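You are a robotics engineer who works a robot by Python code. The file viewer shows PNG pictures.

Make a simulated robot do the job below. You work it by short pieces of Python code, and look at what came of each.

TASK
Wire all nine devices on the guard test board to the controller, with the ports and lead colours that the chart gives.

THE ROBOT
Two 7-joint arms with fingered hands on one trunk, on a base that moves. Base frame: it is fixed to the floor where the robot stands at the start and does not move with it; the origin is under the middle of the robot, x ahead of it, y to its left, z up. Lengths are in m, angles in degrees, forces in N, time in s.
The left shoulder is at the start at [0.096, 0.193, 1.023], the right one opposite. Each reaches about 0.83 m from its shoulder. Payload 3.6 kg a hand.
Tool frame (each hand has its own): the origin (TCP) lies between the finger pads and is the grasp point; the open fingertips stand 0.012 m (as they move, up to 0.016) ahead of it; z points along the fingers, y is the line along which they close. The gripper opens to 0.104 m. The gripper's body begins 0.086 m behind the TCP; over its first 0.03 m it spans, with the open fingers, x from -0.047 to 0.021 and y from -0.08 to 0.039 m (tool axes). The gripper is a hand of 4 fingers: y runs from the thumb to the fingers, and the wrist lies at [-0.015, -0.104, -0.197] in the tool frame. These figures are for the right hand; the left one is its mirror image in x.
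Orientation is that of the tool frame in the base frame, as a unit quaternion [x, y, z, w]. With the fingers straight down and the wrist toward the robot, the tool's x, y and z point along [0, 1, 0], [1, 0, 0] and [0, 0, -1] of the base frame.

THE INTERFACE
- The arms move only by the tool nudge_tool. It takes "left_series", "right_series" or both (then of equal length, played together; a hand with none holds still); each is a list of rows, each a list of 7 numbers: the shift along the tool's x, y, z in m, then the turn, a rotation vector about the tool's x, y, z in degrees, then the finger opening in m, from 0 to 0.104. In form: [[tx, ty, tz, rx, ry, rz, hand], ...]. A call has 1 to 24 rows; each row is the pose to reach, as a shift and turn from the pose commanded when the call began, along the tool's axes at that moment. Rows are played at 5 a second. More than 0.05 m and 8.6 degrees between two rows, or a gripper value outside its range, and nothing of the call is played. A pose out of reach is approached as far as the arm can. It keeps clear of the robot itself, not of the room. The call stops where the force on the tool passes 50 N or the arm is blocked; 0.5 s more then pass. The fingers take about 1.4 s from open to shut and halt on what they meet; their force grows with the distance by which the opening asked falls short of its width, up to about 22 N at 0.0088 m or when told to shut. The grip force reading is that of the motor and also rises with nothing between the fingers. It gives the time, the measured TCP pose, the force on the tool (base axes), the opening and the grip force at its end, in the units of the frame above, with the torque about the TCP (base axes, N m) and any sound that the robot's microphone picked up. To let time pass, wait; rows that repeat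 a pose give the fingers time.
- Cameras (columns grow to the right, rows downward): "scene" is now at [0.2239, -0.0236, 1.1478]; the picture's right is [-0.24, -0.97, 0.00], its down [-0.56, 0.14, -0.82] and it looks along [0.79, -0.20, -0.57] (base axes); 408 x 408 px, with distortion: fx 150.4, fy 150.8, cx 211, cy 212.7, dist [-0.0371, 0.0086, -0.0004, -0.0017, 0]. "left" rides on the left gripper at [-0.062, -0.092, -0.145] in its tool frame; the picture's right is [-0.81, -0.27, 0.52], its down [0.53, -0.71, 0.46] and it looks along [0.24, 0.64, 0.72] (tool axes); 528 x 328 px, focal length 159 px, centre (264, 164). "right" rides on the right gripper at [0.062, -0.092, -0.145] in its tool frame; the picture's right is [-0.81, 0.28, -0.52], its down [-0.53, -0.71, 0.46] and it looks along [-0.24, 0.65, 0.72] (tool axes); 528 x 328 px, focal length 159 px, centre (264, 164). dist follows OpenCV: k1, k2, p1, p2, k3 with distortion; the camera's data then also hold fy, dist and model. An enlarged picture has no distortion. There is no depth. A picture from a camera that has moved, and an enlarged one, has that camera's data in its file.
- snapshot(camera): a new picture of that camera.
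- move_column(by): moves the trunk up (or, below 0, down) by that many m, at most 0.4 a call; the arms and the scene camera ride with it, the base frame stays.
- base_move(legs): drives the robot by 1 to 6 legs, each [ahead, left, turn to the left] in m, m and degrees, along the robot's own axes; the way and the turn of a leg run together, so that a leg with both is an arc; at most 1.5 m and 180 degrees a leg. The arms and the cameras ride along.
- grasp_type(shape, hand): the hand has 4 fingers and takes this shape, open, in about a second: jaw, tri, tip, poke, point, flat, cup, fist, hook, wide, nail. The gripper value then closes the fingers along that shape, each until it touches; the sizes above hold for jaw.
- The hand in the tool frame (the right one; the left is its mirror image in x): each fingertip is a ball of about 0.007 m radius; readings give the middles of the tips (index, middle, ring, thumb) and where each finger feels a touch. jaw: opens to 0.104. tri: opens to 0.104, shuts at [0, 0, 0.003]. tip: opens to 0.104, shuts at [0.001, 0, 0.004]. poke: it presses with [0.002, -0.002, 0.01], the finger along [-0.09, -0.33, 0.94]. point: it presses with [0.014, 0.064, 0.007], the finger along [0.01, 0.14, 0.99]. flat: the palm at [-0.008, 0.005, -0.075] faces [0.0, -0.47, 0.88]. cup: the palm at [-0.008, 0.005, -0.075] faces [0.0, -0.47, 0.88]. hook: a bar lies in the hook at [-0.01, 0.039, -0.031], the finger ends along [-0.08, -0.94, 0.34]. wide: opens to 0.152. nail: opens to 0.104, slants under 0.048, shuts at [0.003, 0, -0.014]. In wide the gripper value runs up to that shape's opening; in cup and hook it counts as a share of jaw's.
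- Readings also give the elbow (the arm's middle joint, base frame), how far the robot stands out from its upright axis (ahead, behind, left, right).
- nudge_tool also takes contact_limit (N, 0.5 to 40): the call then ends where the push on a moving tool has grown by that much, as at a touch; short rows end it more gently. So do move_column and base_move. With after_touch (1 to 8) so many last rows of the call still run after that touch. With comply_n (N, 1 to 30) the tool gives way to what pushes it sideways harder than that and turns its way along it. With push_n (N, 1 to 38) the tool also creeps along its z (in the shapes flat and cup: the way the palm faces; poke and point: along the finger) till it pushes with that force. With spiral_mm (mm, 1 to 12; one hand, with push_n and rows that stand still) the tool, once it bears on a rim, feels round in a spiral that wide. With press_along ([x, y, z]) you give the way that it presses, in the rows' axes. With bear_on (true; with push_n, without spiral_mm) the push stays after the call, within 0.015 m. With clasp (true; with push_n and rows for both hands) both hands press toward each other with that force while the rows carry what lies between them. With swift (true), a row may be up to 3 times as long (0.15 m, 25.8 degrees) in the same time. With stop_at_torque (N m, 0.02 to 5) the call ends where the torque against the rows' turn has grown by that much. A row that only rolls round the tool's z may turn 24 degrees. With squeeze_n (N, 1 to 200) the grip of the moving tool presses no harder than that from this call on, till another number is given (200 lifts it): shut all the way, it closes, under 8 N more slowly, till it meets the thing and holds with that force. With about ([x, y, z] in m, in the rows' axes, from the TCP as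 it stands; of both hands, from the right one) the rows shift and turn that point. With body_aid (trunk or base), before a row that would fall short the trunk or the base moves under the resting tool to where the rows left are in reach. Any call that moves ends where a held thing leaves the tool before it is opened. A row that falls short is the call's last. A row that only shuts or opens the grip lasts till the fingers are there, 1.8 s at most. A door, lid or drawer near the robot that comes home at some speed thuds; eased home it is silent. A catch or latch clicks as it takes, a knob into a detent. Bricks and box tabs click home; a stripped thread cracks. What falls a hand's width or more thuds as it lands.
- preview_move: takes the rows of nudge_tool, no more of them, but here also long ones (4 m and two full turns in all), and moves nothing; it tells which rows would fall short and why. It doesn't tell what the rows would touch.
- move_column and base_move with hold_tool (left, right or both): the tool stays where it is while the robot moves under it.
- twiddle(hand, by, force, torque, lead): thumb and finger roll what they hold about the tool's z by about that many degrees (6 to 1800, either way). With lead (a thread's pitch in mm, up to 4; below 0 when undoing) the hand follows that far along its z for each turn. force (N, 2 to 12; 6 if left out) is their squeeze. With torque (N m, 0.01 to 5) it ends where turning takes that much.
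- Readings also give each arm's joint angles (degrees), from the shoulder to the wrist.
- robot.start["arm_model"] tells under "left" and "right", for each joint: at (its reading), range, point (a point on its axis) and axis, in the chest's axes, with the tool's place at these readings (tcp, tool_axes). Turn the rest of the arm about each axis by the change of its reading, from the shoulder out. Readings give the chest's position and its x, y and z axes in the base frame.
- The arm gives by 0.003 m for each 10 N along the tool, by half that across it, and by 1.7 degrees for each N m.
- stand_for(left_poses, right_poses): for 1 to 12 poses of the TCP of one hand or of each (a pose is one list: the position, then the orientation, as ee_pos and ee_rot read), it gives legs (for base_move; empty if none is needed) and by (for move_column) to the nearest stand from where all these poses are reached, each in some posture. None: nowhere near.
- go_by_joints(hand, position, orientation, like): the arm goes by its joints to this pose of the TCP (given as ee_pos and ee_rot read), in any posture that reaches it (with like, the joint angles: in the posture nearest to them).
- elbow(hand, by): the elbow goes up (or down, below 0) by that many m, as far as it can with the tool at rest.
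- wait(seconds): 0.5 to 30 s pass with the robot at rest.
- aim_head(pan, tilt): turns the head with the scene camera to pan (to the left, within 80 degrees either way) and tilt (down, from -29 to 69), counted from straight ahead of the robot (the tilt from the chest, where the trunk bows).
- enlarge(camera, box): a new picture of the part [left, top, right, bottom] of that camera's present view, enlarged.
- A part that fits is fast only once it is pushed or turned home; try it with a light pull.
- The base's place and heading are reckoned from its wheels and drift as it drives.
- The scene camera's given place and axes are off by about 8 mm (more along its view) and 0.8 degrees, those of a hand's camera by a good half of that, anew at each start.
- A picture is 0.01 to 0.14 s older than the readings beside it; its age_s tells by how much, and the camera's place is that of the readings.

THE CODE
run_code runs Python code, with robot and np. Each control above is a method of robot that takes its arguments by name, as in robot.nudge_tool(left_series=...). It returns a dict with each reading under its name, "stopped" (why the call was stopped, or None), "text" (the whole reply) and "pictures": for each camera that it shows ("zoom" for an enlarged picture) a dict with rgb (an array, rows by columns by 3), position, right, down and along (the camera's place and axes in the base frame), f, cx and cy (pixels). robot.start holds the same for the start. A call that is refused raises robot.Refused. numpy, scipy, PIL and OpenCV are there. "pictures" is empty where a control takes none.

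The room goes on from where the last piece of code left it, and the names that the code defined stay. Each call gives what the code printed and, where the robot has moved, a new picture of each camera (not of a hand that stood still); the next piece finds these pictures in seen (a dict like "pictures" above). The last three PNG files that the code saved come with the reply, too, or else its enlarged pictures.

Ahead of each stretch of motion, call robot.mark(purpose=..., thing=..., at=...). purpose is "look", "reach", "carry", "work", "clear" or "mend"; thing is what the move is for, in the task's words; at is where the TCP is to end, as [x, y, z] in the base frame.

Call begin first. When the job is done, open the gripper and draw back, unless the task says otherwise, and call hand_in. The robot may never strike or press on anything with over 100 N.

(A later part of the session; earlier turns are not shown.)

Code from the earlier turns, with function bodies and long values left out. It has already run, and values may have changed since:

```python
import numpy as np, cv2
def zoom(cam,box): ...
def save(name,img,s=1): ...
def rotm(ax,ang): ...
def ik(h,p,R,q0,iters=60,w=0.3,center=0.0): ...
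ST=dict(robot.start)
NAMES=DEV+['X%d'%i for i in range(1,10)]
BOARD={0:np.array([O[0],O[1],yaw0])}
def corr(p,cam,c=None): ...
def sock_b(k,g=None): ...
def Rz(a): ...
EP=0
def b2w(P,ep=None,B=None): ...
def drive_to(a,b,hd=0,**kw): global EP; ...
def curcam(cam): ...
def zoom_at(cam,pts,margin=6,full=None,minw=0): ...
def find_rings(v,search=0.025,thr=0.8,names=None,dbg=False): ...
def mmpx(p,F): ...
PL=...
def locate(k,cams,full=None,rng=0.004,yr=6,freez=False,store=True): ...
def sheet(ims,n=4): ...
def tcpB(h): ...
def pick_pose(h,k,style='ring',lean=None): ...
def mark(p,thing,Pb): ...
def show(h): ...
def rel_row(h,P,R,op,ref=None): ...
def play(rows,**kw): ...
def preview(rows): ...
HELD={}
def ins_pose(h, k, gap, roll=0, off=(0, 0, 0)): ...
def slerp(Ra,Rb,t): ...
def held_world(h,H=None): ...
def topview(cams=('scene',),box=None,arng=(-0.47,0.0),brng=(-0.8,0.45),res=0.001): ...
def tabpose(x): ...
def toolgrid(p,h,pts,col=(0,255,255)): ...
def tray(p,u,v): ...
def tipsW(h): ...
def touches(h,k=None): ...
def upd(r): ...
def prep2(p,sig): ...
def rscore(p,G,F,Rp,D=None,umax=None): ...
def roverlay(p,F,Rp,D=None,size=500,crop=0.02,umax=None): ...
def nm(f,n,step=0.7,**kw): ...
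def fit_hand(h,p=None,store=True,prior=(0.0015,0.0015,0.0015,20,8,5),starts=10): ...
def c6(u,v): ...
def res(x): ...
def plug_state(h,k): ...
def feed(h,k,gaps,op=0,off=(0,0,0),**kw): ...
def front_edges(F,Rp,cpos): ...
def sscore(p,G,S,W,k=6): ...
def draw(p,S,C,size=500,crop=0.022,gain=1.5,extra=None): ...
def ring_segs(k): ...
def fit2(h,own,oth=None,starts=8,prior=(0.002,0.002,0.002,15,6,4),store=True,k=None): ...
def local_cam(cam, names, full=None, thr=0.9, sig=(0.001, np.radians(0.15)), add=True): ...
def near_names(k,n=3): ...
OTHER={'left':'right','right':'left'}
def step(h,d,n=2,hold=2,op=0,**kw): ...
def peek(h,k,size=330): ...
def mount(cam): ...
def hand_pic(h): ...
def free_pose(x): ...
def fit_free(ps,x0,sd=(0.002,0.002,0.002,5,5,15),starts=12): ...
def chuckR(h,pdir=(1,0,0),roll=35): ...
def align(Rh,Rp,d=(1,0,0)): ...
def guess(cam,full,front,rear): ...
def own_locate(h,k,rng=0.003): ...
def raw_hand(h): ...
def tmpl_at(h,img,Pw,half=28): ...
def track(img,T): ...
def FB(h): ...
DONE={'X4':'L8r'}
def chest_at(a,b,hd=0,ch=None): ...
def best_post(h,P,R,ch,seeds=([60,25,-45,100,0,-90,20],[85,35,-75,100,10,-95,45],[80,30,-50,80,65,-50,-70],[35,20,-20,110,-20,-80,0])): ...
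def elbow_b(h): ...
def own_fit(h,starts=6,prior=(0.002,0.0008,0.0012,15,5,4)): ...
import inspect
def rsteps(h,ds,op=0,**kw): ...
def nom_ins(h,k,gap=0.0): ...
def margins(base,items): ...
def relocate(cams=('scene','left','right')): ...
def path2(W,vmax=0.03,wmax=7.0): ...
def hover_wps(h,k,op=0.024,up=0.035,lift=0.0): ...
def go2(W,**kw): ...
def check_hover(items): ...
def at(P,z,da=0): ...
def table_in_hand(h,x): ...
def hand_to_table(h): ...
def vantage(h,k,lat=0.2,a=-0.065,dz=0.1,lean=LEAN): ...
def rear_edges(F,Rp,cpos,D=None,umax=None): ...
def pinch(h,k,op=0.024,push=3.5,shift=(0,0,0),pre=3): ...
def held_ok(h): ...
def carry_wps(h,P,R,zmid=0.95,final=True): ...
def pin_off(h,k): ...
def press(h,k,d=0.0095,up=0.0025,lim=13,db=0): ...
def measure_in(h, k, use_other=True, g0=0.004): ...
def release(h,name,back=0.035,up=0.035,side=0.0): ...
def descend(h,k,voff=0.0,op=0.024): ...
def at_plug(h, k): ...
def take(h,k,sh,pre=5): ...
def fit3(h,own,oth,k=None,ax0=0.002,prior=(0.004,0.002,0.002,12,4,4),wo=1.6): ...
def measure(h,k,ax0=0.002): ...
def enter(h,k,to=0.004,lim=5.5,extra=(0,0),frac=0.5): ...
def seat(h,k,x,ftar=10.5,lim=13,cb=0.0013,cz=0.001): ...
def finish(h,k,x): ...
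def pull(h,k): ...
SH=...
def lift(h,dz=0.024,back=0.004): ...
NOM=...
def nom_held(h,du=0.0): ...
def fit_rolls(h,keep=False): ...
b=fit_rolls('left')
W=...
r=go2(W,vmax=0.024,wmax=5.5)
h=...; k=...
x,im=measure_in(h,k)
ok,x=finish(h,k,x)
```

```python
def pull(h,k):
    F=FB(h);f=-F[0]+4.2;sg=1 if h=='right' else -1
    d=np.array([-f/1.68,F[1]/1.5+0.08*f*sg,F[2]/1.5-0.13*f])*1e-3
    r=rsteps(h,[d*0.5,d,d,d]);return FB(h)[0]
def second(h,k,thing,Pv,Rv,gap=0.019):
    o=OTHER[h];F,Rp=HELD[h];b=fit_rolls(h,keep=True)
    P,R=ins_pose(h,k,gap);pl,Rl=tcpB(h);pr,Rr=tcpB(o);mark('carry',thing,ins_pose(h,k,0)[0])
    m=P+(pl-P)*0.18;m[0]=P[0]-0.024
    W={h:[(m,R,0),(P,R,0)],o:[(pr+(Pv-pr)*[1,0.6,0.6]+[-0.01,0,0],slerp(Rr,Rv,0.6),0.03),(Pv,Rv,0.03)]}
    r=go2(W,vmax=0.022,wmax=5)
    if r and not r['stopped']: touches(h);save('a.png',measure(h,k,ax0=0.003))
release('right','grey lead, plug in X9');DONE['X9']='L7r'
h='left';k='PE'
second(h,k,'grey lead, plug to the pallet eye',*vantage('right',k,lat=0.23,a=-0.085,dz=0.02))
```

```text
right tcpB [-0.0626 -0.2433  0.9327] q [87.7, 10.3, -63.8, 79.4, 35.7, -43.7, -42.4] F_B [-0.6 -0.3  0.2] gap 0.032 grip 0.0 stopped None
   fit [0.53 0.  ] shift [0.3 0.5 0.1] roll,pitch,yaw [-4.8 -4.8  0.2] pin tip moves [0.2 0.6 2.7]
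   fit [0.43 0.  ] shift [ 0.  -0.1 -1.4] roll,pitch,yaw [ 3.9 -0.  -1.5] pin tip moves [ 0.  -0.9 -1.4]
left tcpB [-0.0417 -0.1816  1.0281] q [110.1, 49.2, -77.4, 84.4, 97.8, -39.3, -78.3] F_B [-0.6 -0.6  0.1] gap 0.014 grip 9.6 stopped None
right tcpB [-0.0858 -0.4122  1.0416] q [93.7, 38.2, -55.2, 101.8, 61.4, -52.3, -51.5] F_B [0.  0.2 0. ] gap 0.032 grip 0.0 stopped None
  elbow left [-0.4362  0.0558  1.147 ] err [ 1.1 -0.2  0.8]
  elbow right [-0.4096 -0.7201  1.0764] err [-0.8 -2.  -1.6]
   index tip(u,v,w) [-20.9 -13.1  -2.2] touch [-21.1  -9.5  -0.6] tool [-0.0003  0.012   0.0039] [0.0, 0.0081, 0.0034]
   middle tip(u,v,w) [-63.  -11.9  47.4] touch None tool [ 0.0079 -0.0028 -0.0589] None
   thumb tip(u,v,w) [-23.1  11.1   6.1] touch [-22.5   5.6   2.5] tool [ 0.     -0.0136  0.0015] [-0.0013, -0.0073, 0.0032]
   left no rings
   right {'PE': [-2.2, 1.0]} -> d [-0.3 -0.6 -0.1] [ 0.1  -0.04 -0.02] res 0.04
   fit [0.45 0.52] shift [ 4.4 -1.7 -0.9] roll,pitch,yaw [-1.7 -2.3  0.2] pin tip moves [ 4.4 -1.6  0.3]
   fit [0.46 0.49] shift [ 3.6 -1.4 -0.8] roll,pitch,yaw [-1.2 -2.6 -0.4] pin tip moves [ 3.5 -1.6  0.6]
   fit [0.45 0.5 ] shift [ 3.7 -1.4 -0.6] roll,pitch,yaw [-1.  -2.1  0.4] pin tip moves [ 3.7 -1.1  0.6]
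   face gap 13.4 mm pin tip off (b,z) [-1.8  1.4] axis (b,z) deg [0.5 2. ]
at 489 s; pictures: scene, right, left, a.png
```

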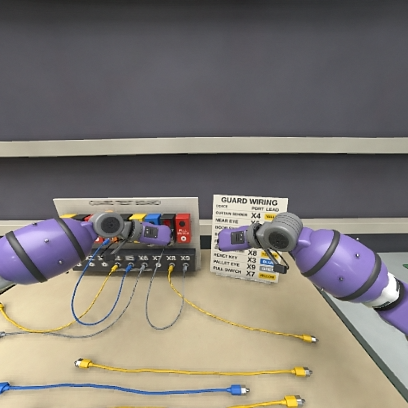

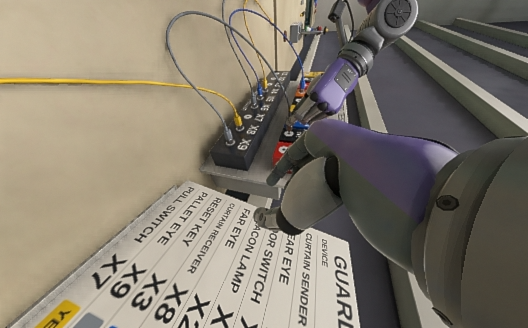

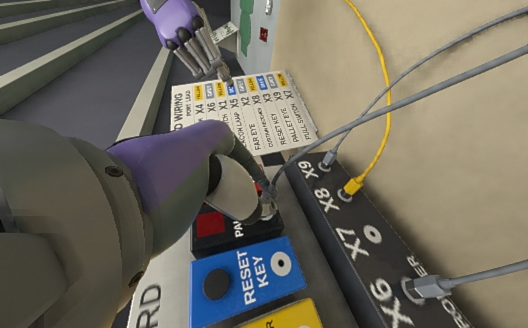

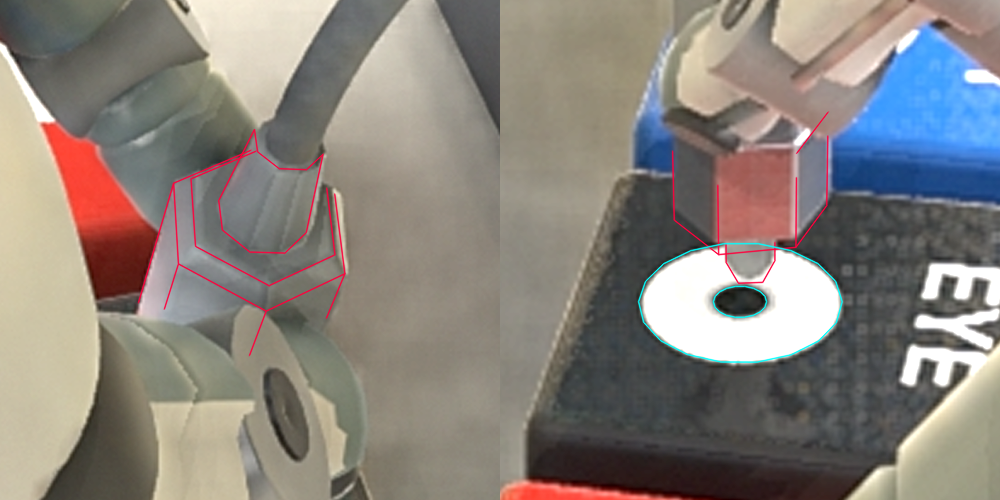

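```python
z=zoom_at('left',b2w([sock_b(x) for x in ('RK','X7')]),margin=22)
v=dict(cam='left',p=z,epoch=EP,st=dict(ST));find_rings(v,search=0.006,thr=0.5,names=['RK','X7']);print({a:(round(b[1],2),np.round(b[2]*1e3,1)) for a,b in v['rings'].items()})
save('a.png',z['rgb'],2)
```

```text
{'RK': (0.96, array([-0. ,  0.5,  0.4])), 'X7': (0.96, array([0. , 0.5, 0.6]))}
at 489 s; pictures: a.png
```

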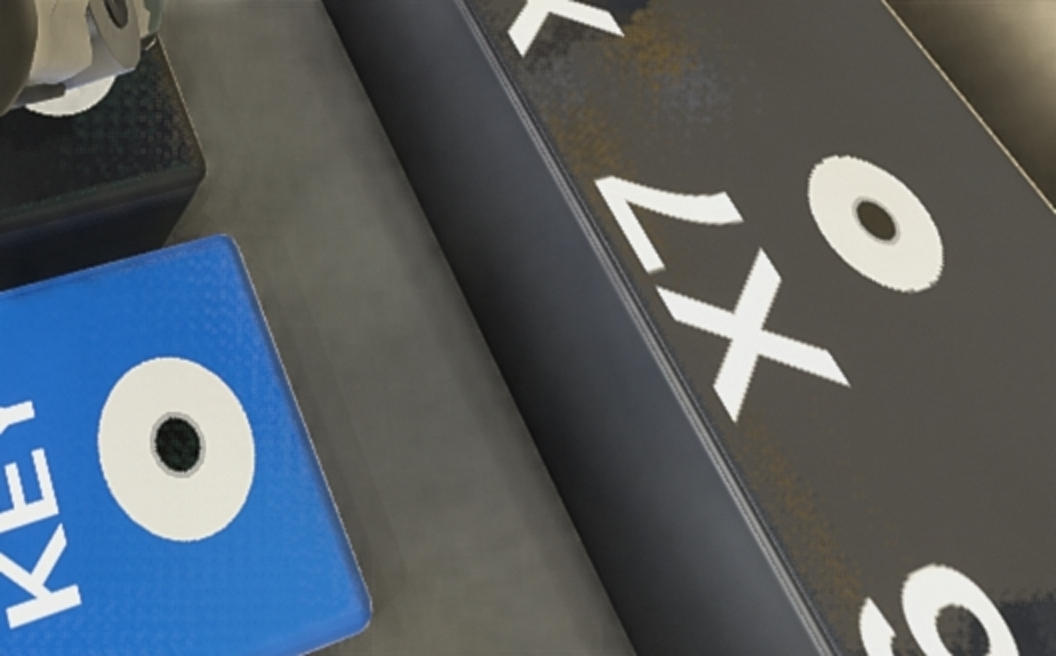

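```python
src=inspect.getsource(local_cam).replace('margin=22','margin=36')
exec(src)
def near_names(k,n=3):
    j=NAMES.index(k)%9
    return [r[m] for r in (NAMES[:9],NAMES[9:]) for m in range(max(0,j-n),min(9,j+n+1))]
save('b.png',measure(h,k,ax0=-0.0008))
mark('work','grey lead, press plug into the pallet eye',ins_pose(h,k,0.0)[0])
enter(h,k,frac=0.0);x,im=measure_in(h,k);save('a.png',im)
```

```text
left {'RK': [0.3, 0.5], 'X7': [0.3, 0.6]} -> d [ 0.3 -0.3  0.2] [0.02 0.03 0.  ] res 0.03
   right {'PE': [-2.1, 0.8], 'X7': [-1.9, 1.1]} -> d [-0.3 -0.7  0.2] [ 0.07 -0.   -0.05] res 0.14
   fit [0.45 0.51] shift [-1.   0.2  0. ] roll,pitch,yaw [ 3.9 -0.7 -1.1] pin tip moves [-1.  -0.4  0.4]
   fit [0.45 0.51] shift [-1.   0.2  0. ] roll,pitch,yaw [ 4.  -0.8 -1. ] pin tip moves [-1.  -0.4  0.5]
   fit [0.45 0.51] shift [ 0.4 -0.2 -0.4] roll,pitch,yaw [ 1.  -1.1  0.8] pin tip moves [0.4 0.3 0.2]
   face gap 14.5 mm pin tip off (b,z) [-2.1  1.9] axis (b,z) deg [-0.4  3. ]
left tcpB [-0.0322 -0.1787  1.0255] q [109.3, 47.7, -76.1, 80.7, 100.3, -40.2, -82.7] F_B [-1.4  1.2  0.8] gap 0.0137 grip 12.6 stopped None
   index tip(u,v,w) [-28.2 -10.4  -2.4] touch [-27.1  -7.4  -1. ] tool [-0.0045  0.0111  0.0024] [-0.0032, 0.0079, 0.0028]
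   middle tip(u,v,w) [-63.6  -9.   51. ] touch None tool [ 0.0079 -0.0028 -0.0589] None
   thumb tip(u,v,w) [-27.2  11.3   5.2] touch [-26.2   7.2   2.6] tool [-0.0015 -0.0117  0.0017] [-0.0021, -0.0071, 0.0035]
   face gap 4.9 mm pin tip off (b,z) [ 0.5 -0.6] axis (b,z) deg [-0.9  3.1]
   left {'RK': [-0.4, -0.3], 'X7': [-0.2, 0.1]} -> d [-0.2  0.2 -0.6] [-0.01 -0.03 -0.08] res 0.10
   right {'X7': [-1.9, 0.9]} -> d [-0.1 -0.4 -0.1] [ 0.07 -0.01  0.  ] res 0.04
   in-hole fit 0.60 gap 3.5 yaw -0.3 pitch 10.0 roll -20 [-0.8 -0.4]
   in-hole fit 0.57 gap 0.8 yaw -5.9 pitch -6.5 roll -12 [ 0.2 -1. ]
at 491 s; pictures: scene, left, b.png, a.png
```

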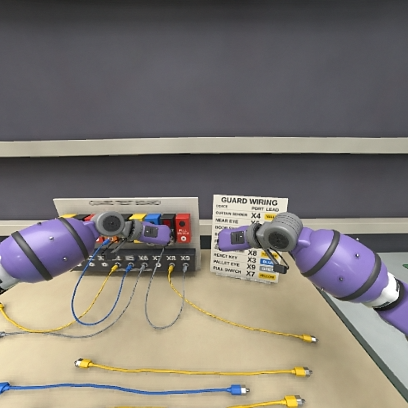

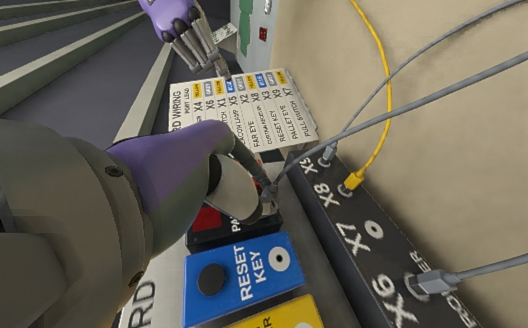

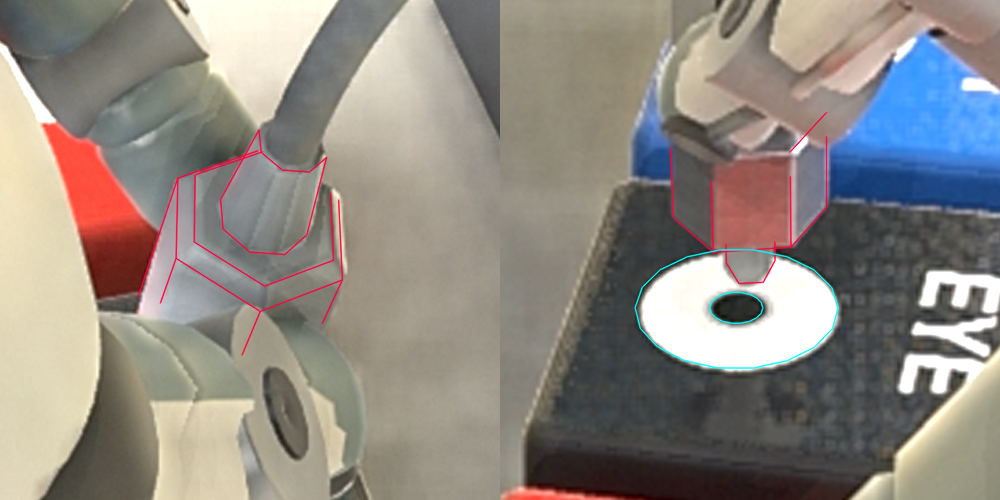

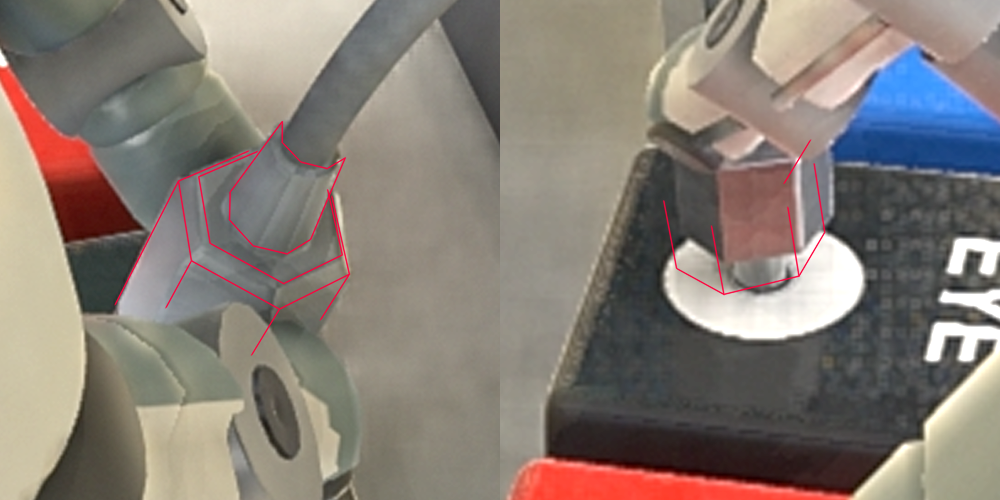

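```python
def measure_in(h,k,gaps=(0.0005,0.0025,0.0045,0.006,0.0075,0.009)):
    ps=[];s=sock_b(k)
    for cam in [h,OTHER[h]]:
        full=curcam(cam);c,n=local_cam(cam,[x for x in near_names(k) if x!=k and x not in DONE],full,add=False)
        z=zoom(cam,[212,168,312,230] if h=='right' else [216,168,316,230]) if cam==h else zoom_at(cam,[b2w(s),b2w(s-[0.03,0,0])],margin=10,full=full)
        ps.append(None if z is None else corr(z,cam,c))
    p,R=tcpB(h);Rp0=R@HELD[h][1];roll0=np.degrees(np.arctan2(Rp0[2,1],Rp0[1,1]));RB=Rz(BOARD[EP][2])
    def pose(x):
        Rp=Rz(np.radians(x[1]))@rotm([0,1,0],-np.radians(x[2]))@rotm([1,0,0],np.radians(x[3]))
        return b2w(s+[0,x[4],x[5]]-Rp[:,0]*x[0]),RB@Rp
    def cost(x,G):
        F,Rp=pose(x);c=sscore(ps[0],G[0],*rear_edges(F,Rp,ps[0]['position']))
        if ps[1] is not None:
            S,W=front_edges(F,Rp,ps[1]['position']);S=S[:-5];W=W[:-5];c+=1.5*sscore(ps[1],G[1],S,W*10/W.sum(),k=2.5)
        return -c+0.004*(((x[3]-roll0)/10)**2+(x[4]/0.0006)**2+(x[5]/0.0006)**2+(x[1]/12)**2+(x[2]/12)**2)
    Gs=[[prep2(q,max(0.8,t*mmpx(q,b2w(s)))) if q is not None else None for q in ps] for t in (0.7,0.4,0.22)]
    st=np.array([1e-3,3,3,5,5e-4,5e-4]);out=[]
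    for g in gaps:
        c=min([(cost([g,y,pt,roll0,0,0],Gs[0]),g,y,pt) for y in range(-10,11,2) for pt in range(-12,13,2)])
        x=np.r_[c[1:],roll0,0,0]
        for G in Gs: o=nm(lambda t:cost(x+t*st,G),6,0.5,maxfev=220);x=x+o.x*st
        out.append((o.fun,x))
    out.sort(key=lambda t:t[0])
    for c,x in out[:3]: print('   in-hole fit %.2f gap %.1f yaw %.1f pitch %.1f roll %.0f'%(-c,x[0]*1e3,x[1],x[2],x[3]),np.round(x[4:]*1e3,1))
    x=out[0][1];F,Rp=pose(x);ims=[draw(ps[0],rear_edges(F,Rp,ps[0]['position'])[0],F-Rp[:,0]*0.028)]
    if ps[1] is not None: ims.append(draw(ps[1],front_edges(F,Rp,ps[1]['position'])[0][:-5],F,crop=0.028))
    return x,np.hstack(ims)
x,im=measure_in(h,k);save('a.png',im)
```

```text
left {'RK': [-0.4, -0.3], 'X7': [-0.2, 0.1]} -> d [-0.2  0.2 -0.6] [-0.01 -0.03 -0.08] res 0.10
   right {'X7': [-1.9, 0.9]} -> d [-0.1 -0.4 -0.1] [ 0.07 -0.01  0.  ] res 0.04
   in-hole fit 1.03 gap 6.1 yaw -1.5 pitch 8.7 roll -14 [0.2 0.6]
   in-hole fit 1.02 gap 6.0 yaw -0.5 pitch 8.5 roll -15 [0.8 0.4]
   in-hole fit 0.93 gap 2.9 yaw -0.0 pitch 10.5 roll -15 [-1.1 -0.4]
at 491 s; pictures: a.png
```

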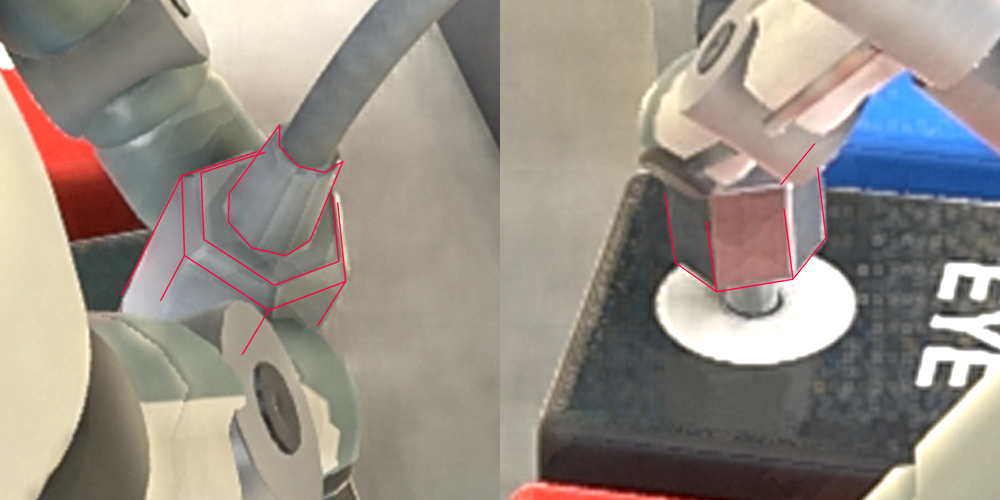

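```python
x2=x.copy();x2[0]=0.0064;x2[1]-=0.8;x2[2]-=1.5
ok,x=finish(h,k,x2);print(ok)
```

```text
seat [11.   0.4  4.6]
>>> heard: snap
left tcpB [-0.0245 -0.1791  1.0294] q [109.6, 45.8, -75.3, 77.5, 101.3, -41.8, -84.5] F_B [-9.1 -0.2 -0.7] gap 0.0135 grip 22.1 stopped None
   index tip(u,v,w) [-26.1 -11.1  -1.3] touch [-26.2  -8.    0.4] tool [-0.0022  0.0116  0.0031] [-0.0015, 0.0082, 0.0024]
   middle tip(u,v,w) [-63.6  -9.   51. ] touch None tool [ 0.0079 -0.0028 -0.0589] None
   thumb tip(u,v,w) [-27.3  11.4   4.7] touch [-27.2   7.1   1.9] tool [-0.002  -0.0117  0.002 ] [-0.0033, -0.0069, 0.0032]
left tcpB [-0.026  -0.1773  1.0274] q [109.3, 46.7, -75.4, 79.0, 100.4, -40.9, -83.3] F_B [4.3 0.9 0.6] gap 0.0143 grip 21.9 stopped None
pull 4.3 N
   left {'RK': [-1.1, 0.3], 'X7': [-1.2, -0.1]} -> d [ 0.5  0.8 -0.2] [-0.06  0.02  0.  ] res 0.04
   right {'FE': [-2.5, -0.4], 'X7': [-1.6, -0.3]} -> d [ 0.3 -0.3  0.1] [ 0.07  0.06 -0.02] res 0.09
   in-hole fit 1.10 gap 0.4 yaw -2.1 pitch 4.0 roll -13 [0.5 0.5]
   in-hole fit 0.90 gap 2.7 yaw 8.7 pitch 4.8 roll -12 [-0.7  1. ]
   in-hole fit 0.80 gap 10.4 yaw -9.9 pitch -12.4 roll -16 [ 0.3 -0. ]
True
at 494 s; pictures: scene, left, a.png
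```

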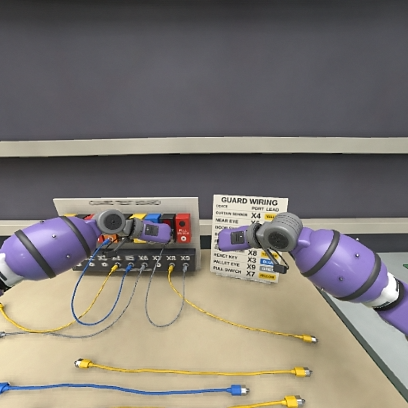

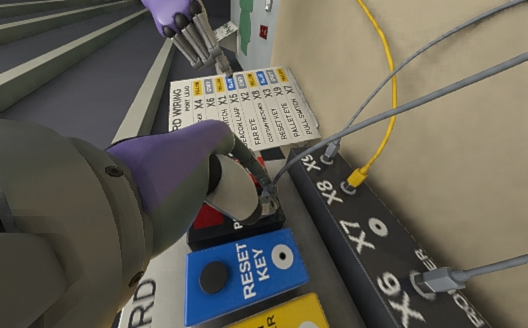

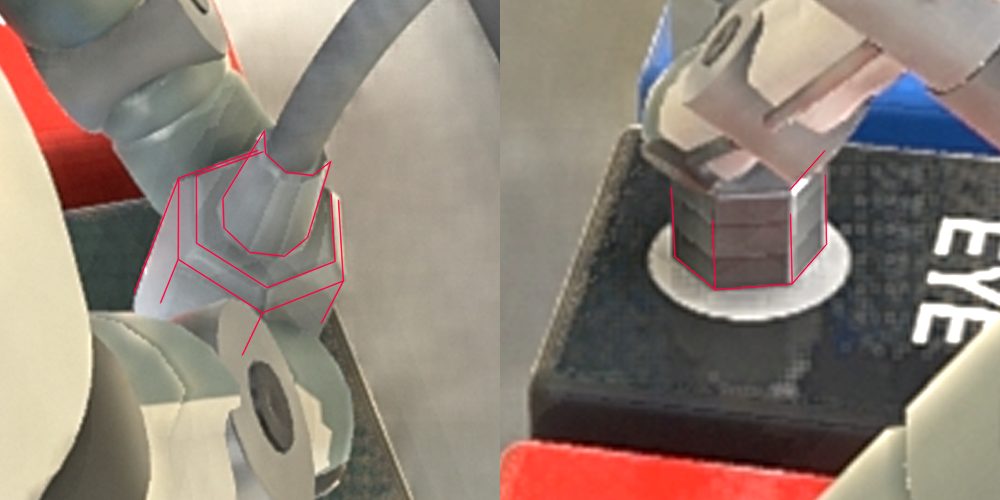

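```python
release('left','grey lead, plug in the pallet eye',back=0.05,up=0.04);DONE['PE']='L7l'
full={'scene':curcam('scene')};PL['L9r']=[-0.256,-0.660,-100]
ims,x=locate('L9r',['scene'],full,rng=0.008,yr=8);save('a.png',sheet(ims,2))
for base in [(-0.78,-0.29,0),(-0.77,-0.29,0),(-0.76,-0.28,0),(-0.79,-0.29,0),(-0.77,-0.29,5)]:
    margins(base,[('left','L4l'),('right','L4r'),('left','X7'),('right','PS'),('right','L9r'),('right','CR')])
def sim_track(h,q,wps,ch,n=12):
    # damped IK along a path from posture q: a rough idea of the posture that the arm ends in
    c,Rc=ch
    for (P0,R0),(P1,R1) in zip(wps[:-1],wps[1:]):
        for t in np.linspace(0,1,n+1)[1:]:
            q,ep,er=ik(h,Rc.T@(P0+(P1-P0)*t-c),Rc.T@slerp(R0,R1,t),q,iters=6)
    return np.round(q),ep,er
```

```text
left tcpB [-0.0748 -0.1779  1.0696] q [115.4, 54.7, -77.5, 93.3, 97.2, -42.7, -71.9] F_B [ 0.3 -0.5 -0.2] gap 0.0333 grip 0.1 stopped None
L9r [  -0.2564   -0.6599 -102.523 ] score 0.57 moved [-0.4  0.1]
(-0.78, -0.29, 0) l L4l: m24 q4 120 q6 -91 ez 0.87 | r L4r: m25 q4 119 q6 -85 ez 0.86 | l X7: m53 q4 55 q6 -37 ez 1.04 | r PS: m36 q4 58 q6 -31 ez 1.14 | r L9r: m29 q4 98 q6 -86 ez 0.88 | r CR: --
(-0.77, -0.29, 0) l L4l: m22 q4 122 q6 -91 ez 0.87 | r L4r: m23 q4 121 q6 -85 ez 0.85 | l X7: m56 q4 59 q6 -35 ez 1.04 | r PS: m38 q4 63 q6 -31 ez 1.14 | r L9r: m29 q4 100 q6 -86 ez 0.87 | r CR: --
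(-0.76, -0.28, 0) l L4l: m21 q4 123 q6 -91 ez 0.86 | r L4r: m20 q4 124 q6 -85 ez 0.85 | l X7: m59 q4 64 q6 -32 ez 1.05 | r PS: m41 q4 68 q6 -31 ez 1.14 | r L9r: m29 q4 103 q6 -86 ez 0.87 | r CR: m2 q4 22 q6 -30 ez 1.15
(-0.79, -0.29, 0) l L4l: m26 q4 118 q6 -83 ez 0.86 | r L4r: m26 q4 118 q6 -86 ez 0.86 | l X7: m47 q4 49 q6 -42 ez 1.03 | r PS: m34 q4 53 q6 -31 ez 1.14 | r L9r: m30 q4 95 q6 -85 ez 0.88 | r CR: --
(-0.77, -0.29, 5) l L4l: m25 q4 119 q6 -89 ez 0.87 | r L4r: m19 q4 125 q6 -85 ez 0.85 | l X7: m47 q4 51 q6 -38 ez 1.04 | r PS: m47 q4 70 q6 -32 ez 1.14 | r L9r: m29 q4 104 q6 -86 ez 0.87 | r CR: m10 q4 28 q6 -30 ez 1.15
at 497 s; pictures: scene, left, a.png
```

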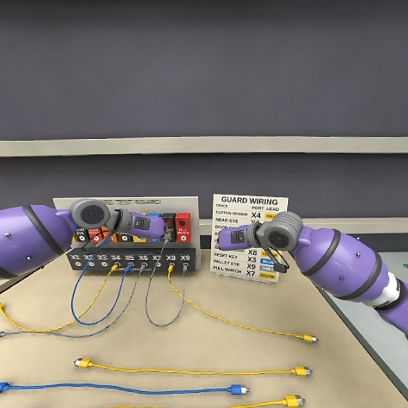

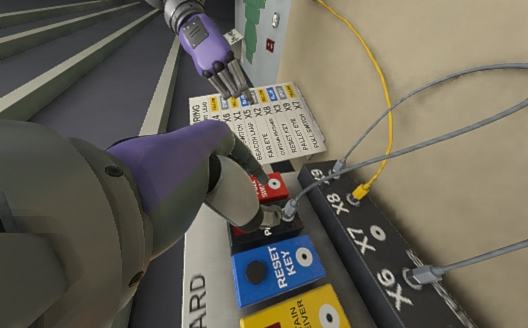

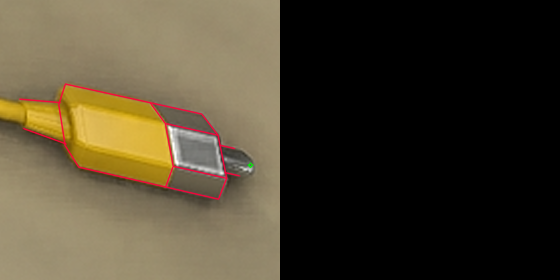

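```python
mark('reach','yellow lead, both plugs',pick_pose('left','L4l')[0])
r=drive_to(-0.785,-0.29,0);relocate()
full={c:curcam(c) for c in ('scene',)}
IM=[]
for k,cs in [('L4l',['scene']),('L4r',['scene'])]:
    ims,x=locate(k,cs,full,rng=0.005);IM+=ims
save('a.png',sheet(IM,2))
save('b.png',topview(arng=(-0.47,0.02),brng=(-0.9,0.35),res=0.00125))
W={'left':hover_wps('left','L4l',up=0.025,lift=0.015),'right':hover_wps('right','L4r',up=0.025)}
print(preview(path2(W)))
```

```text
drive [-0.059  0.068] 0.0 stopped None now [-0.7822 -0.2916  0.7703]
scene f 458.8 {'CS': 0.94, 'RK': 0.95, 'PS': 0.96, 'X1': 0.95, 'X3': 0.95} mean off [-0.  -1.5  0.2]
left f 323.8 {'CR': 0.99, 'X7': 0.98} mean off [-0.  -0.4 -0.3]
right f 445.5 {'CS': 0.96, 'NE': 0.97, 'FE': 0.98, 'CR': 0.96, 'PS': 0.97, 'X1': 0.96, 'X2': 0.98, 'X3': 0.96, 'X7': 0.98} mean off [-0.  -1.3  0.7]
robot [-0.7824 -0.2899  0.7014] board [ 1.1504  0.061  -0.4364]
L4l [-0.3084  0.0021 83.7808] score 0.63 moved [0.4 0.5]
L4r [ -0.3274  -0.5984 -91.7842] score 0.57 moved [-0.4  0.3]
every row is in reach
left fingertips at the last pose, as now bent (base frame): [[0.878, 0.161, 0.853], [0.837, 0.144, 0.892], [0.837, 0.149, 0.909], [0.839, 0.183, 0.855]]
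right fingertips at the last pose, as now bent (base frame): [[0.632, -0.332, 0.854], [0.625, -0.289, 0.891], [0.621, -0.29, 0.91], [0.593, -0.311, 0.854]]
at 499 s; pictures: scene, right, left, a.png, b.png
```

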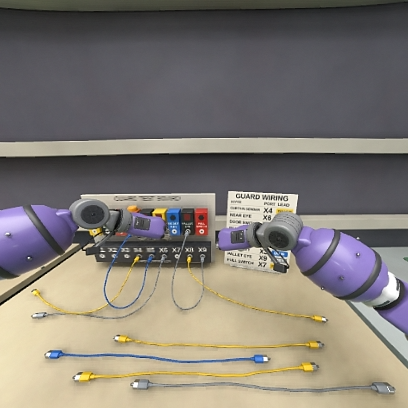

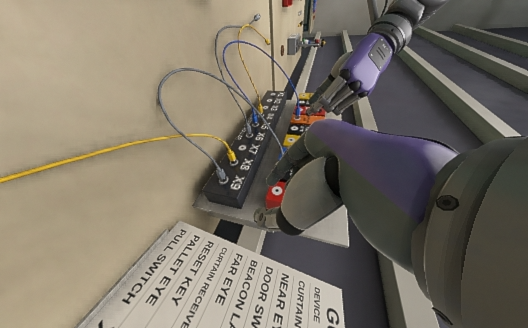

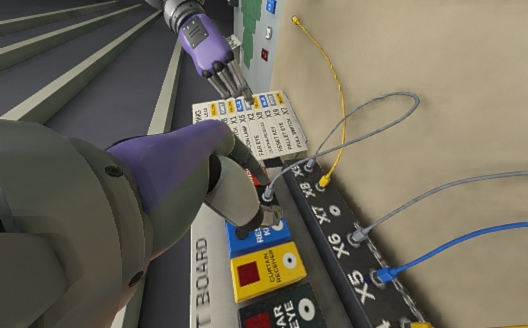

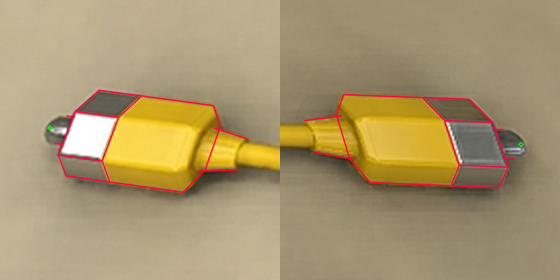

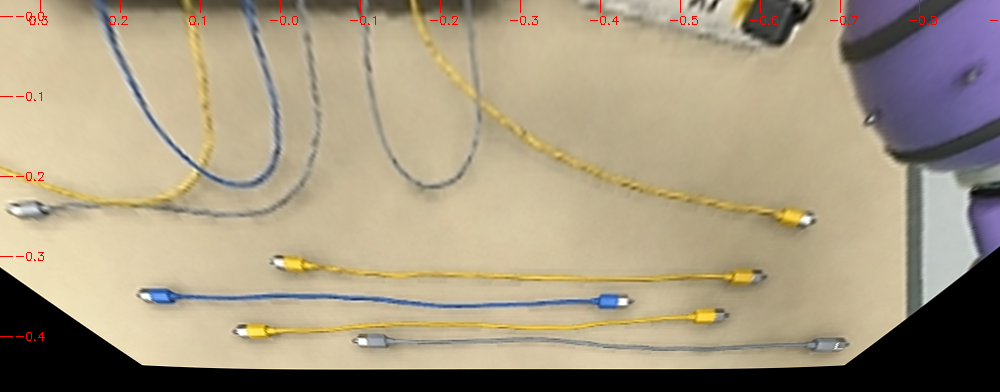

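```python
PL['L2l']=[-0.393,0.052,90];PL['L2r']=[-0.373,-0.552,-87];PL['L1l']=[-0.405,-0.099,90];PL['L1r']=[-0.409,-0.703,-88]
IM=[]
for k in ('L2l','L2r','L1l','L1r'):
    ims,x=locate(k,['scene'],full,rng=0.007);IM+=ims
save('b.png',sheet(IM,4))
def descend(h,k,voff=0.0,op=0.024):
    Pg,Rg=pick_pose(h,k);y=np.radians(PL[k][2]);Pg=Pg+Rg[:,1]*voff+np.array([np.cos(y),np.sin(y),0])*0.002;Pg[2]=0.8308 if h=='right' else 0.8312;p0,R0=tcpB(h)
    rows=[]
    for t in [0.2,0.52,0.8,0.95,1.0]:
        s=min(1,t*1.9);P=p0+(Pg-p0)*s;P[2]=p0[2]+(Pg[2]-p0[2])*t;rows.append(rel_row(h,P,slerp(R0,Rg,s),op))
    return rows
def reach2(kl,kr,W=None):
    global SH
    W=W or {'left':hover_wps('left',kl,up=0.025,lift=0.015),'right':hover_wps('right',kr,up=0.025,lift=0.01)}
    r=go2(W)
    if not r or r['stopped'] or max(np.linalg.norm(tcpB(h)[0]-W[h][-1][0]) for h in W)>0.008: return False
    play({'left':descend('left',kl),'right':descend('right',kr)})
    SH={};ims=[]
    for h,k in (('left',kl),('right',kr)): SH[h],im=at_plug(h,k);ims.append(im);print('   touch',ST.get(h+'_touch'))
    print(SH);save('a.png',np.hstack(ims));return True
reach2('L4l','L4r')
```

```text
L2l [-0.3948  0.0483 91.5918] score 0.66 moved [-1.8 -3.7]
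L2r [ -0.3749  -0.5521 -88.0958] score 0.59 moved [-1.9 -0.1]
L1l [-0.4062 -0.1    89.2851] score 0.45 moved [-1.2 -1. ]
L1r [ -0.4113  -0.7019 -90.5324] score 0.39 moved [-2.3  1.1]
left tcpB [-0.3116 -0.0244  0.8559] q [85.2, 46.6, -88.8, 122.3, 3.2, -109.5, 45.3] F_B [ 0.1 -0.4 -0.8] gap 0.0256 grip 0.0 stopped None
right tcpB [-0.3256 -0.5711  0.8569] q [58.3, 41.9, -56.4, 122.4, -13.9, -113.8, 27.2] F_B [-0.1  1.3 -0.3] gap 0.0254 grip 0.0 stopped None
  elbow left [-0.519   0.113   1.0385] err [-0.4 -0.1  0.4]
  elbow right [-0.5724 -0.6696  0.9586] err [1.  0.7 1.4]
left tcpB [-0.3103 -0.0224  0.8319] q [82.8, 46.0, -90.0, 119.3, 0.4, -106.9, 47.1] F_B [0.3 0.1 0.1] gap 0.0256 grip 0.0 stopped None
right tcpB [-0.3253 -0.5726  0.8302] q [56.0, 41.5, -57.2, 118.9, -15.3, -110.7, 29.4] F_B [ 0.1 -0.6  1.7] gap 0.0254 grip 0.1 stopped None
   fit [0.59 0.  ] shift [-0.1  0.2  1.6] roll,pitch,yaw [ 1.   0.5 -0.5] pin tip moves [-0.1 -0.1  1.3]
   fit [0.58 0.  ] shift [0.2 0.1 1.5] roll,pitch,yaw [ 1.8  0.4 -0. ] pin tip moves [0.2 0.1 1.3]
   tips middle (u,v,w) [-22.1  -0.3   3.2] plug [-0.3084  0.002  83.3038] z 0.8264
   touch None
   fit [0.62 0.  ] shift [-0.5  2.5  1.2] roll,pitch,yaw [-0.7  0.   0.4] pin tip moves [-0.5  2.7  1.2]
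   fit [0.62 0.  ] shift [-0.5  2.5  1.2] roll,pitch,yaw [-0.7  0.   0.4] pin tip moves [-0.5  2.7  1.2]
   tips middle (u,v,w) [-22.6  -1.6   2.2] plug [ -0.3247  -0.598  -91.38  ] z 0.8262
   touch [[0.0026, 0.0215, 0.0118], None, None, None]
{'left': array([-0.0003, -0.0004,  0.    ]), 'right': array([ 0.0011, -0.0001,  0.    ])}
at 503 s; pictures: scene, right, left, b.png, a.png
```

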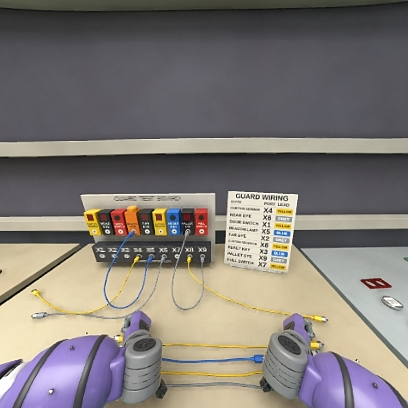

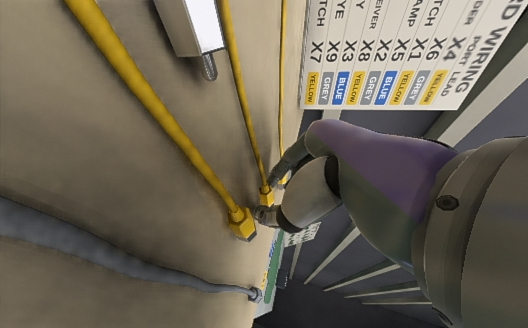

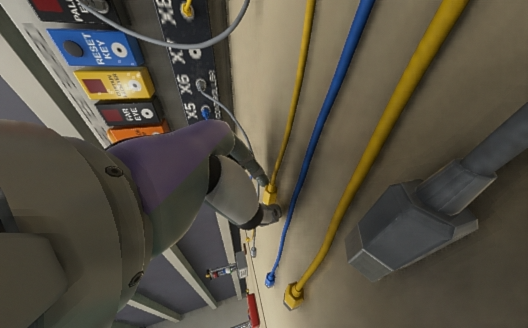

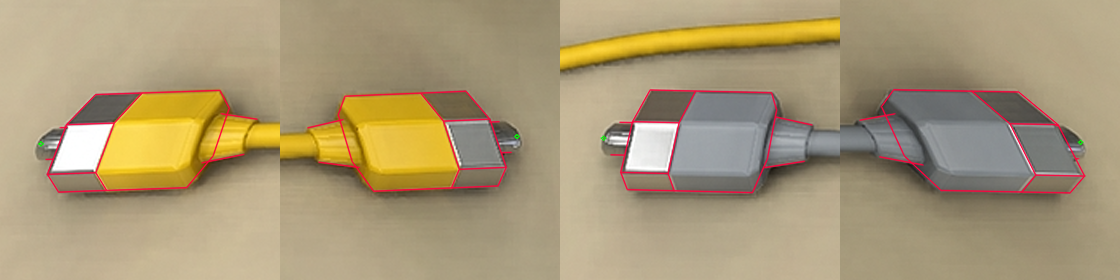

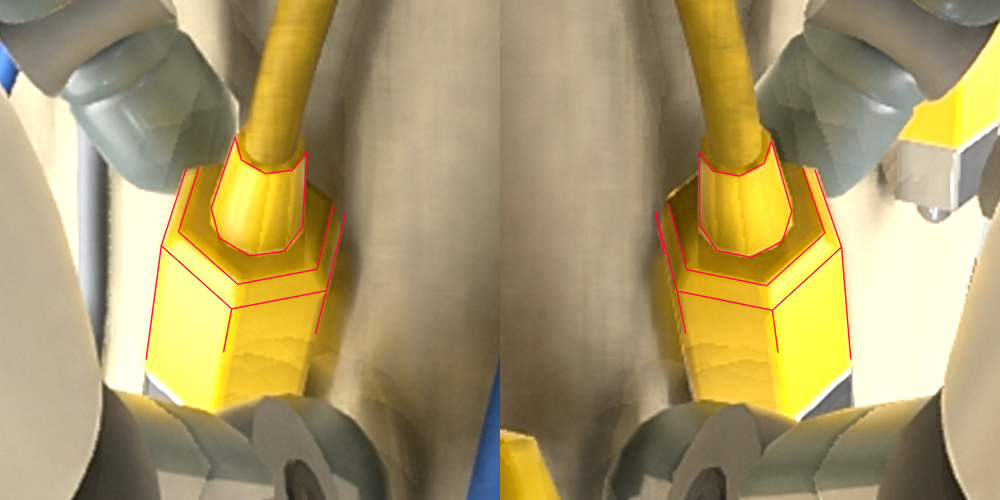

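```python
def take2(kl,kr):
    a=take('right',kr,SH['right'],pre=3)
    if a is None: return False
    b=take('left',kl,SH['left'],pre=4)
    save('a.png',np.hstack([x for x in (b,a) if x is not None]));return b is not None
print(take2('L4l','L4r'))
```

```text
right tcpB [-0.3255 -0.5716  0.8299] q [56.1, 41.4, -57.1, 118.7, -15.4, -110.5, 29.4] F_B [ 0.3 -0.1  3.9] gap 0.0116 grip 22.3 stopped None
   index tip(u,v,w) [-23.8  10.6   2. ] touch [-23.    7.3   1.7] tool [0.0008 0.012  0.0037] [0.0005, 0.0087, 0.0046]
   middle tip(u,v,w) [-60.4  -4.5  41.5] touch None tool [-0.008  -0.0036 -0.0493] None
   thumb tip(u,v,w) [-25.  -14.9   4.4] touch [-24.8  -9.3   1.7] tool [-0.0005 -0.0135  0.0015] [0.0015, -0.0079, 0.0033]
right tcpB [-0.3253 -0.5701  0.8523] q [57.8, 41.1, -55.8, 121.4, -14.2, -113.6, 26.7] F_B [ 0.7 -0.4  0. ] gap 0.0099 grip 9.8 stopped None
   fit [0.65 0.  ] shift [-1.4  0.3 -1. ] roll,pitch,yaw [ 1.1 -0.9 -0.3] pin tip moves [-1.5  0.1 -0.5]
   fit [0.65 0.  ] shift [-1.4  0.3 -1. ] roll,pitch,yaw [ 1.2 -0.9 -0.3] pin tip moves [-1.4  0.1 -0.5]
   index tip(u,v,w) [-21.4  10.6  -1.1] touch [-21.6   7.1   1.3] tool [0.0008 0.012  0.0037] [-0.0003, 0.008, 0.0026]
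   middle tip(u,v,w) [-63.1   7.8  46.3] touch None tool [-0.0095 -0.0018 -0.0571] None
   thumb tip(u,v,w) [-21.8 -13.    4.6] touch [-21.6  -8.9   2.5] tool [ 0.0008 -0.0123  0.0034] [0.0016, -0.0079, 0.0042]
left tcpB [-0.3108 -0.0224  0.829 ] q [82.6, 45.9, -90.0, 119.2, 0.0, -106.9, 47.2] F_B [ 0.4 -0.1  3.8] gap 0.0119 grip 22.0 stopped None
   index tip(u,v,w) [-22.  -12.4   1.6] touch [-22.1 -10.    1.7] tool [-0.0005  0.0119  0.0035] [-0.0004, 0.0095, 0.0034]
   middle tip(u,v,w) [-57.6   3.8  41.4] touch None tool [ 0.0091 -0.0041 -0.0491] None
   thumb tip(u,v,w) [-22.5  12.6   1.9] touch [-21.9   7.4   1.2] tool [-0.0002 -0.0131  0.0029] [-0.0005, -0.0079, 0.0038]
left tcpB [-0.3119 -0.0276  0.853 ] q [84.1, 46.0, -88.1, 122.0, 1.9, -109.7, 45.1] F_B [0.5 0.2 0.5] gap 0.0097 grip 10.1 stopped None
   fit [0.66 0.  ] shift [-0.4 -0.2  0.1] roll,pitch,yaw [0.1 1.  0. ] pin tip moves [-0.4 -0.2 -0.4]
   fit [0.66 0.  ] shift [-0.4 -0.2  0.2] roll,pitch,yaw [0.1 1.  0.1] pin tip moves [-0.4 -0.2 -0.4]
   index tip(u,v,w) [-20.6 -12.6  -1.1] touch [-21.3  -8.5   0.4] tool [-0.0005  0.0119  0.0035] [-0.0003, 0.0076, 0.0026]
   middle tip(u,v,w) [-65.2  -6.2  44.2] touch None tool [ 0.0082 -0.0033 -0.0579] None
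   thumb tip(u,v,w) [-20.6  12.    4.3] touch [-21.    6.7   1.2] tool [ 0.0001 -0.0133  0.0033] [-0.0018, -0.0075, 0.0042]
True
at 510 s; pictures: scene, right, left, a.png
```

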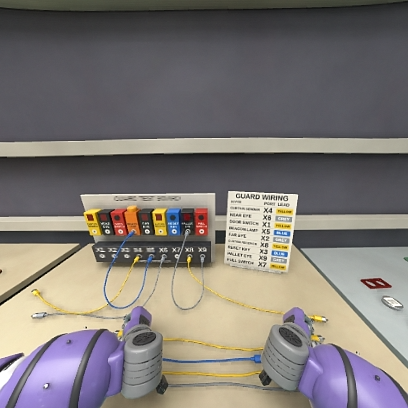

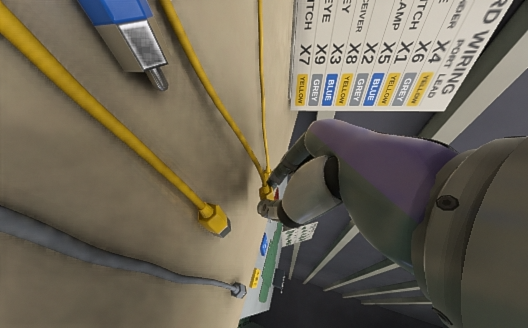

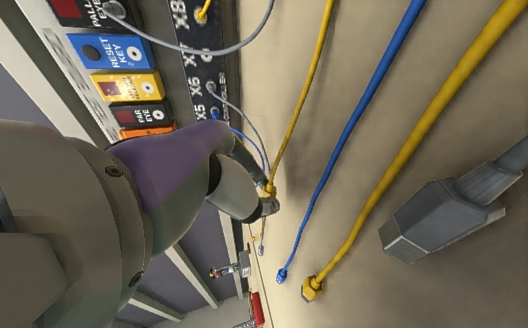

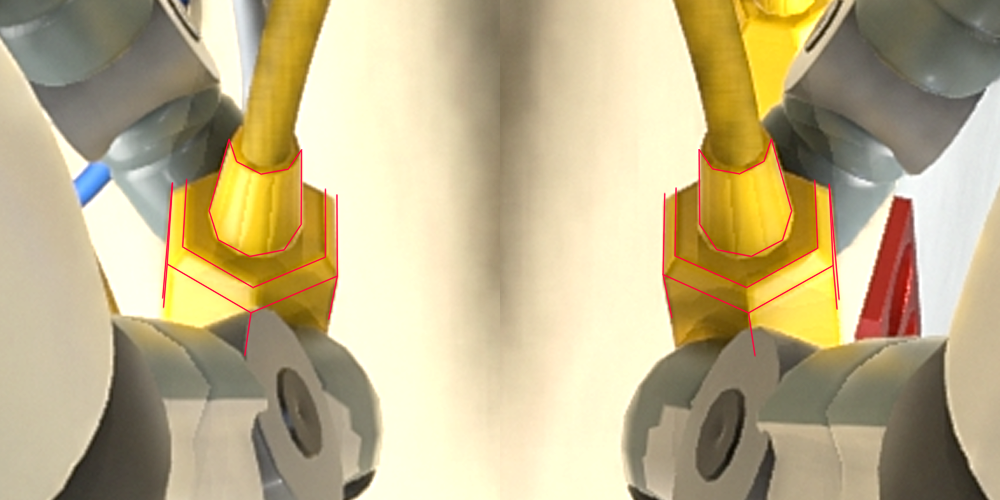

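```python
h='left';k='X7';P,R=ins_pose(h,k,0.020);p0,R0=tcpB(h)
mark('carry','yellow lead, to X7 and the pull switch',ins_pose(h,k,0)[0])
Pv,Rv=vantage('right',k,lat=0.25,a=-0.085,dz=0.085)
W={h:[(np.array([-0.275,-0.07,0.90]),slerp(R0,R,0.6),0),(np.array([-0.19,-0.108,0.915]),R,0),(P+[-0.03,0.002,0.003],R,0),(P,R,0)],'right':carry_wps('right',Pv,Rv,zmid=0.93,final=False)}
r=go2(W,vmax=0.024,wmax=6.5)
if r and not r['stopped']:
    touches('right');touches(h);save('a.png',measure(h,k,ax0=0.003))
```

```text
left tcpB [-0.0428 -0.1208  0.8956] q [122.8, 30.4, -133.0, 60.9, 33.2, 19.4, 6.1] F_B [-0.1 -0.4 -0.1] gap 0.008 grip 10.1 stopped None
right tcpB [-0.0855 -0.3679  0.9778] q [96.9, 37.4, -66.2, 84.3, 73.5, -37.9, -66.5] F_B [-0.3  0.1 -0.3] gap 0.0132 grip 9.3 stopped None
  elbow left [-0.4336  0.0482  1.1659] err [ 0.4  0.1 -1.3]
  elbow right [-0.4607 -0.6466  1.0785] err [-0.5  2.3 -0.3]
   index tip(u,v,w) [-22.   10.7  -2.4] touch [-21.8   6.8  -0. ] tool [0.0021 0.0123 0.004 ] [0.0009, 0.008, 0.0033]
   middle tip(u,v,w) [-63.1   7.8  46.3] touch None tool [-0.0095 -0.0018 -0.0571] None
   thumb tip(u,v,w) [-22.8 -14.1   5.3] touch [-22.9  -8.9   2.5] tool [ 0.0011 -0.0136  0.0024] [0.0024, -0.0079, 0.0032]
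   index tip(u,v,w) [-20.2 -11.5  -1.2] touch [-19.4  -7.7   0.2] tool [-0.0005  0.0108  0.004 ] [0.0005, 0.0068, 0.0043]
   middle tip(u,v,w) [-66.2  -7.7  45. ] touch None tool [ 0.0085 -0.002  -0.0594] None
   thumb tip(u,v,w) [-20.7  12.3   4.5] touch [-20.5   7.    1.6] tool [ 0.0002 -0.0136  0.0031] [-0.0012, -0.0079, 0.0043]
   left no rings
   right {'FE': [-4.5, -0.9], 'X7': [-3.6, -0.3]} -> d [ 0.7 -1.   0.2] [0.13 0.06 0.  ] res 0.18
   fit [0.59 0.46] shift [ 4.  -0.1 -0.2] roll,pitch,yaw [-5.1 -3.5  0.2] pin tip moves [ 3.9 -0.   1.7]
   fit [0.52 0.32] shift [-0.9  1.4  0.7] roll,pitch,yaw [-0.7 -1.7 -3. ] pin tip moves [-1.  -0.3  1.6]
   fit [0.52 0.32] shift [-0.9  1.3  0.7] roll,pitch,yaw [-0.7 -1.7 -2.9] pin tip moves [-0.9 -0.3  1.6]
   face gap 15.7 mm pin tip off (b,z) [0.5 0.3] axis (b,z) deg [1.  3.2]
at 516 s; pictures: scene, right, left, a.png
```

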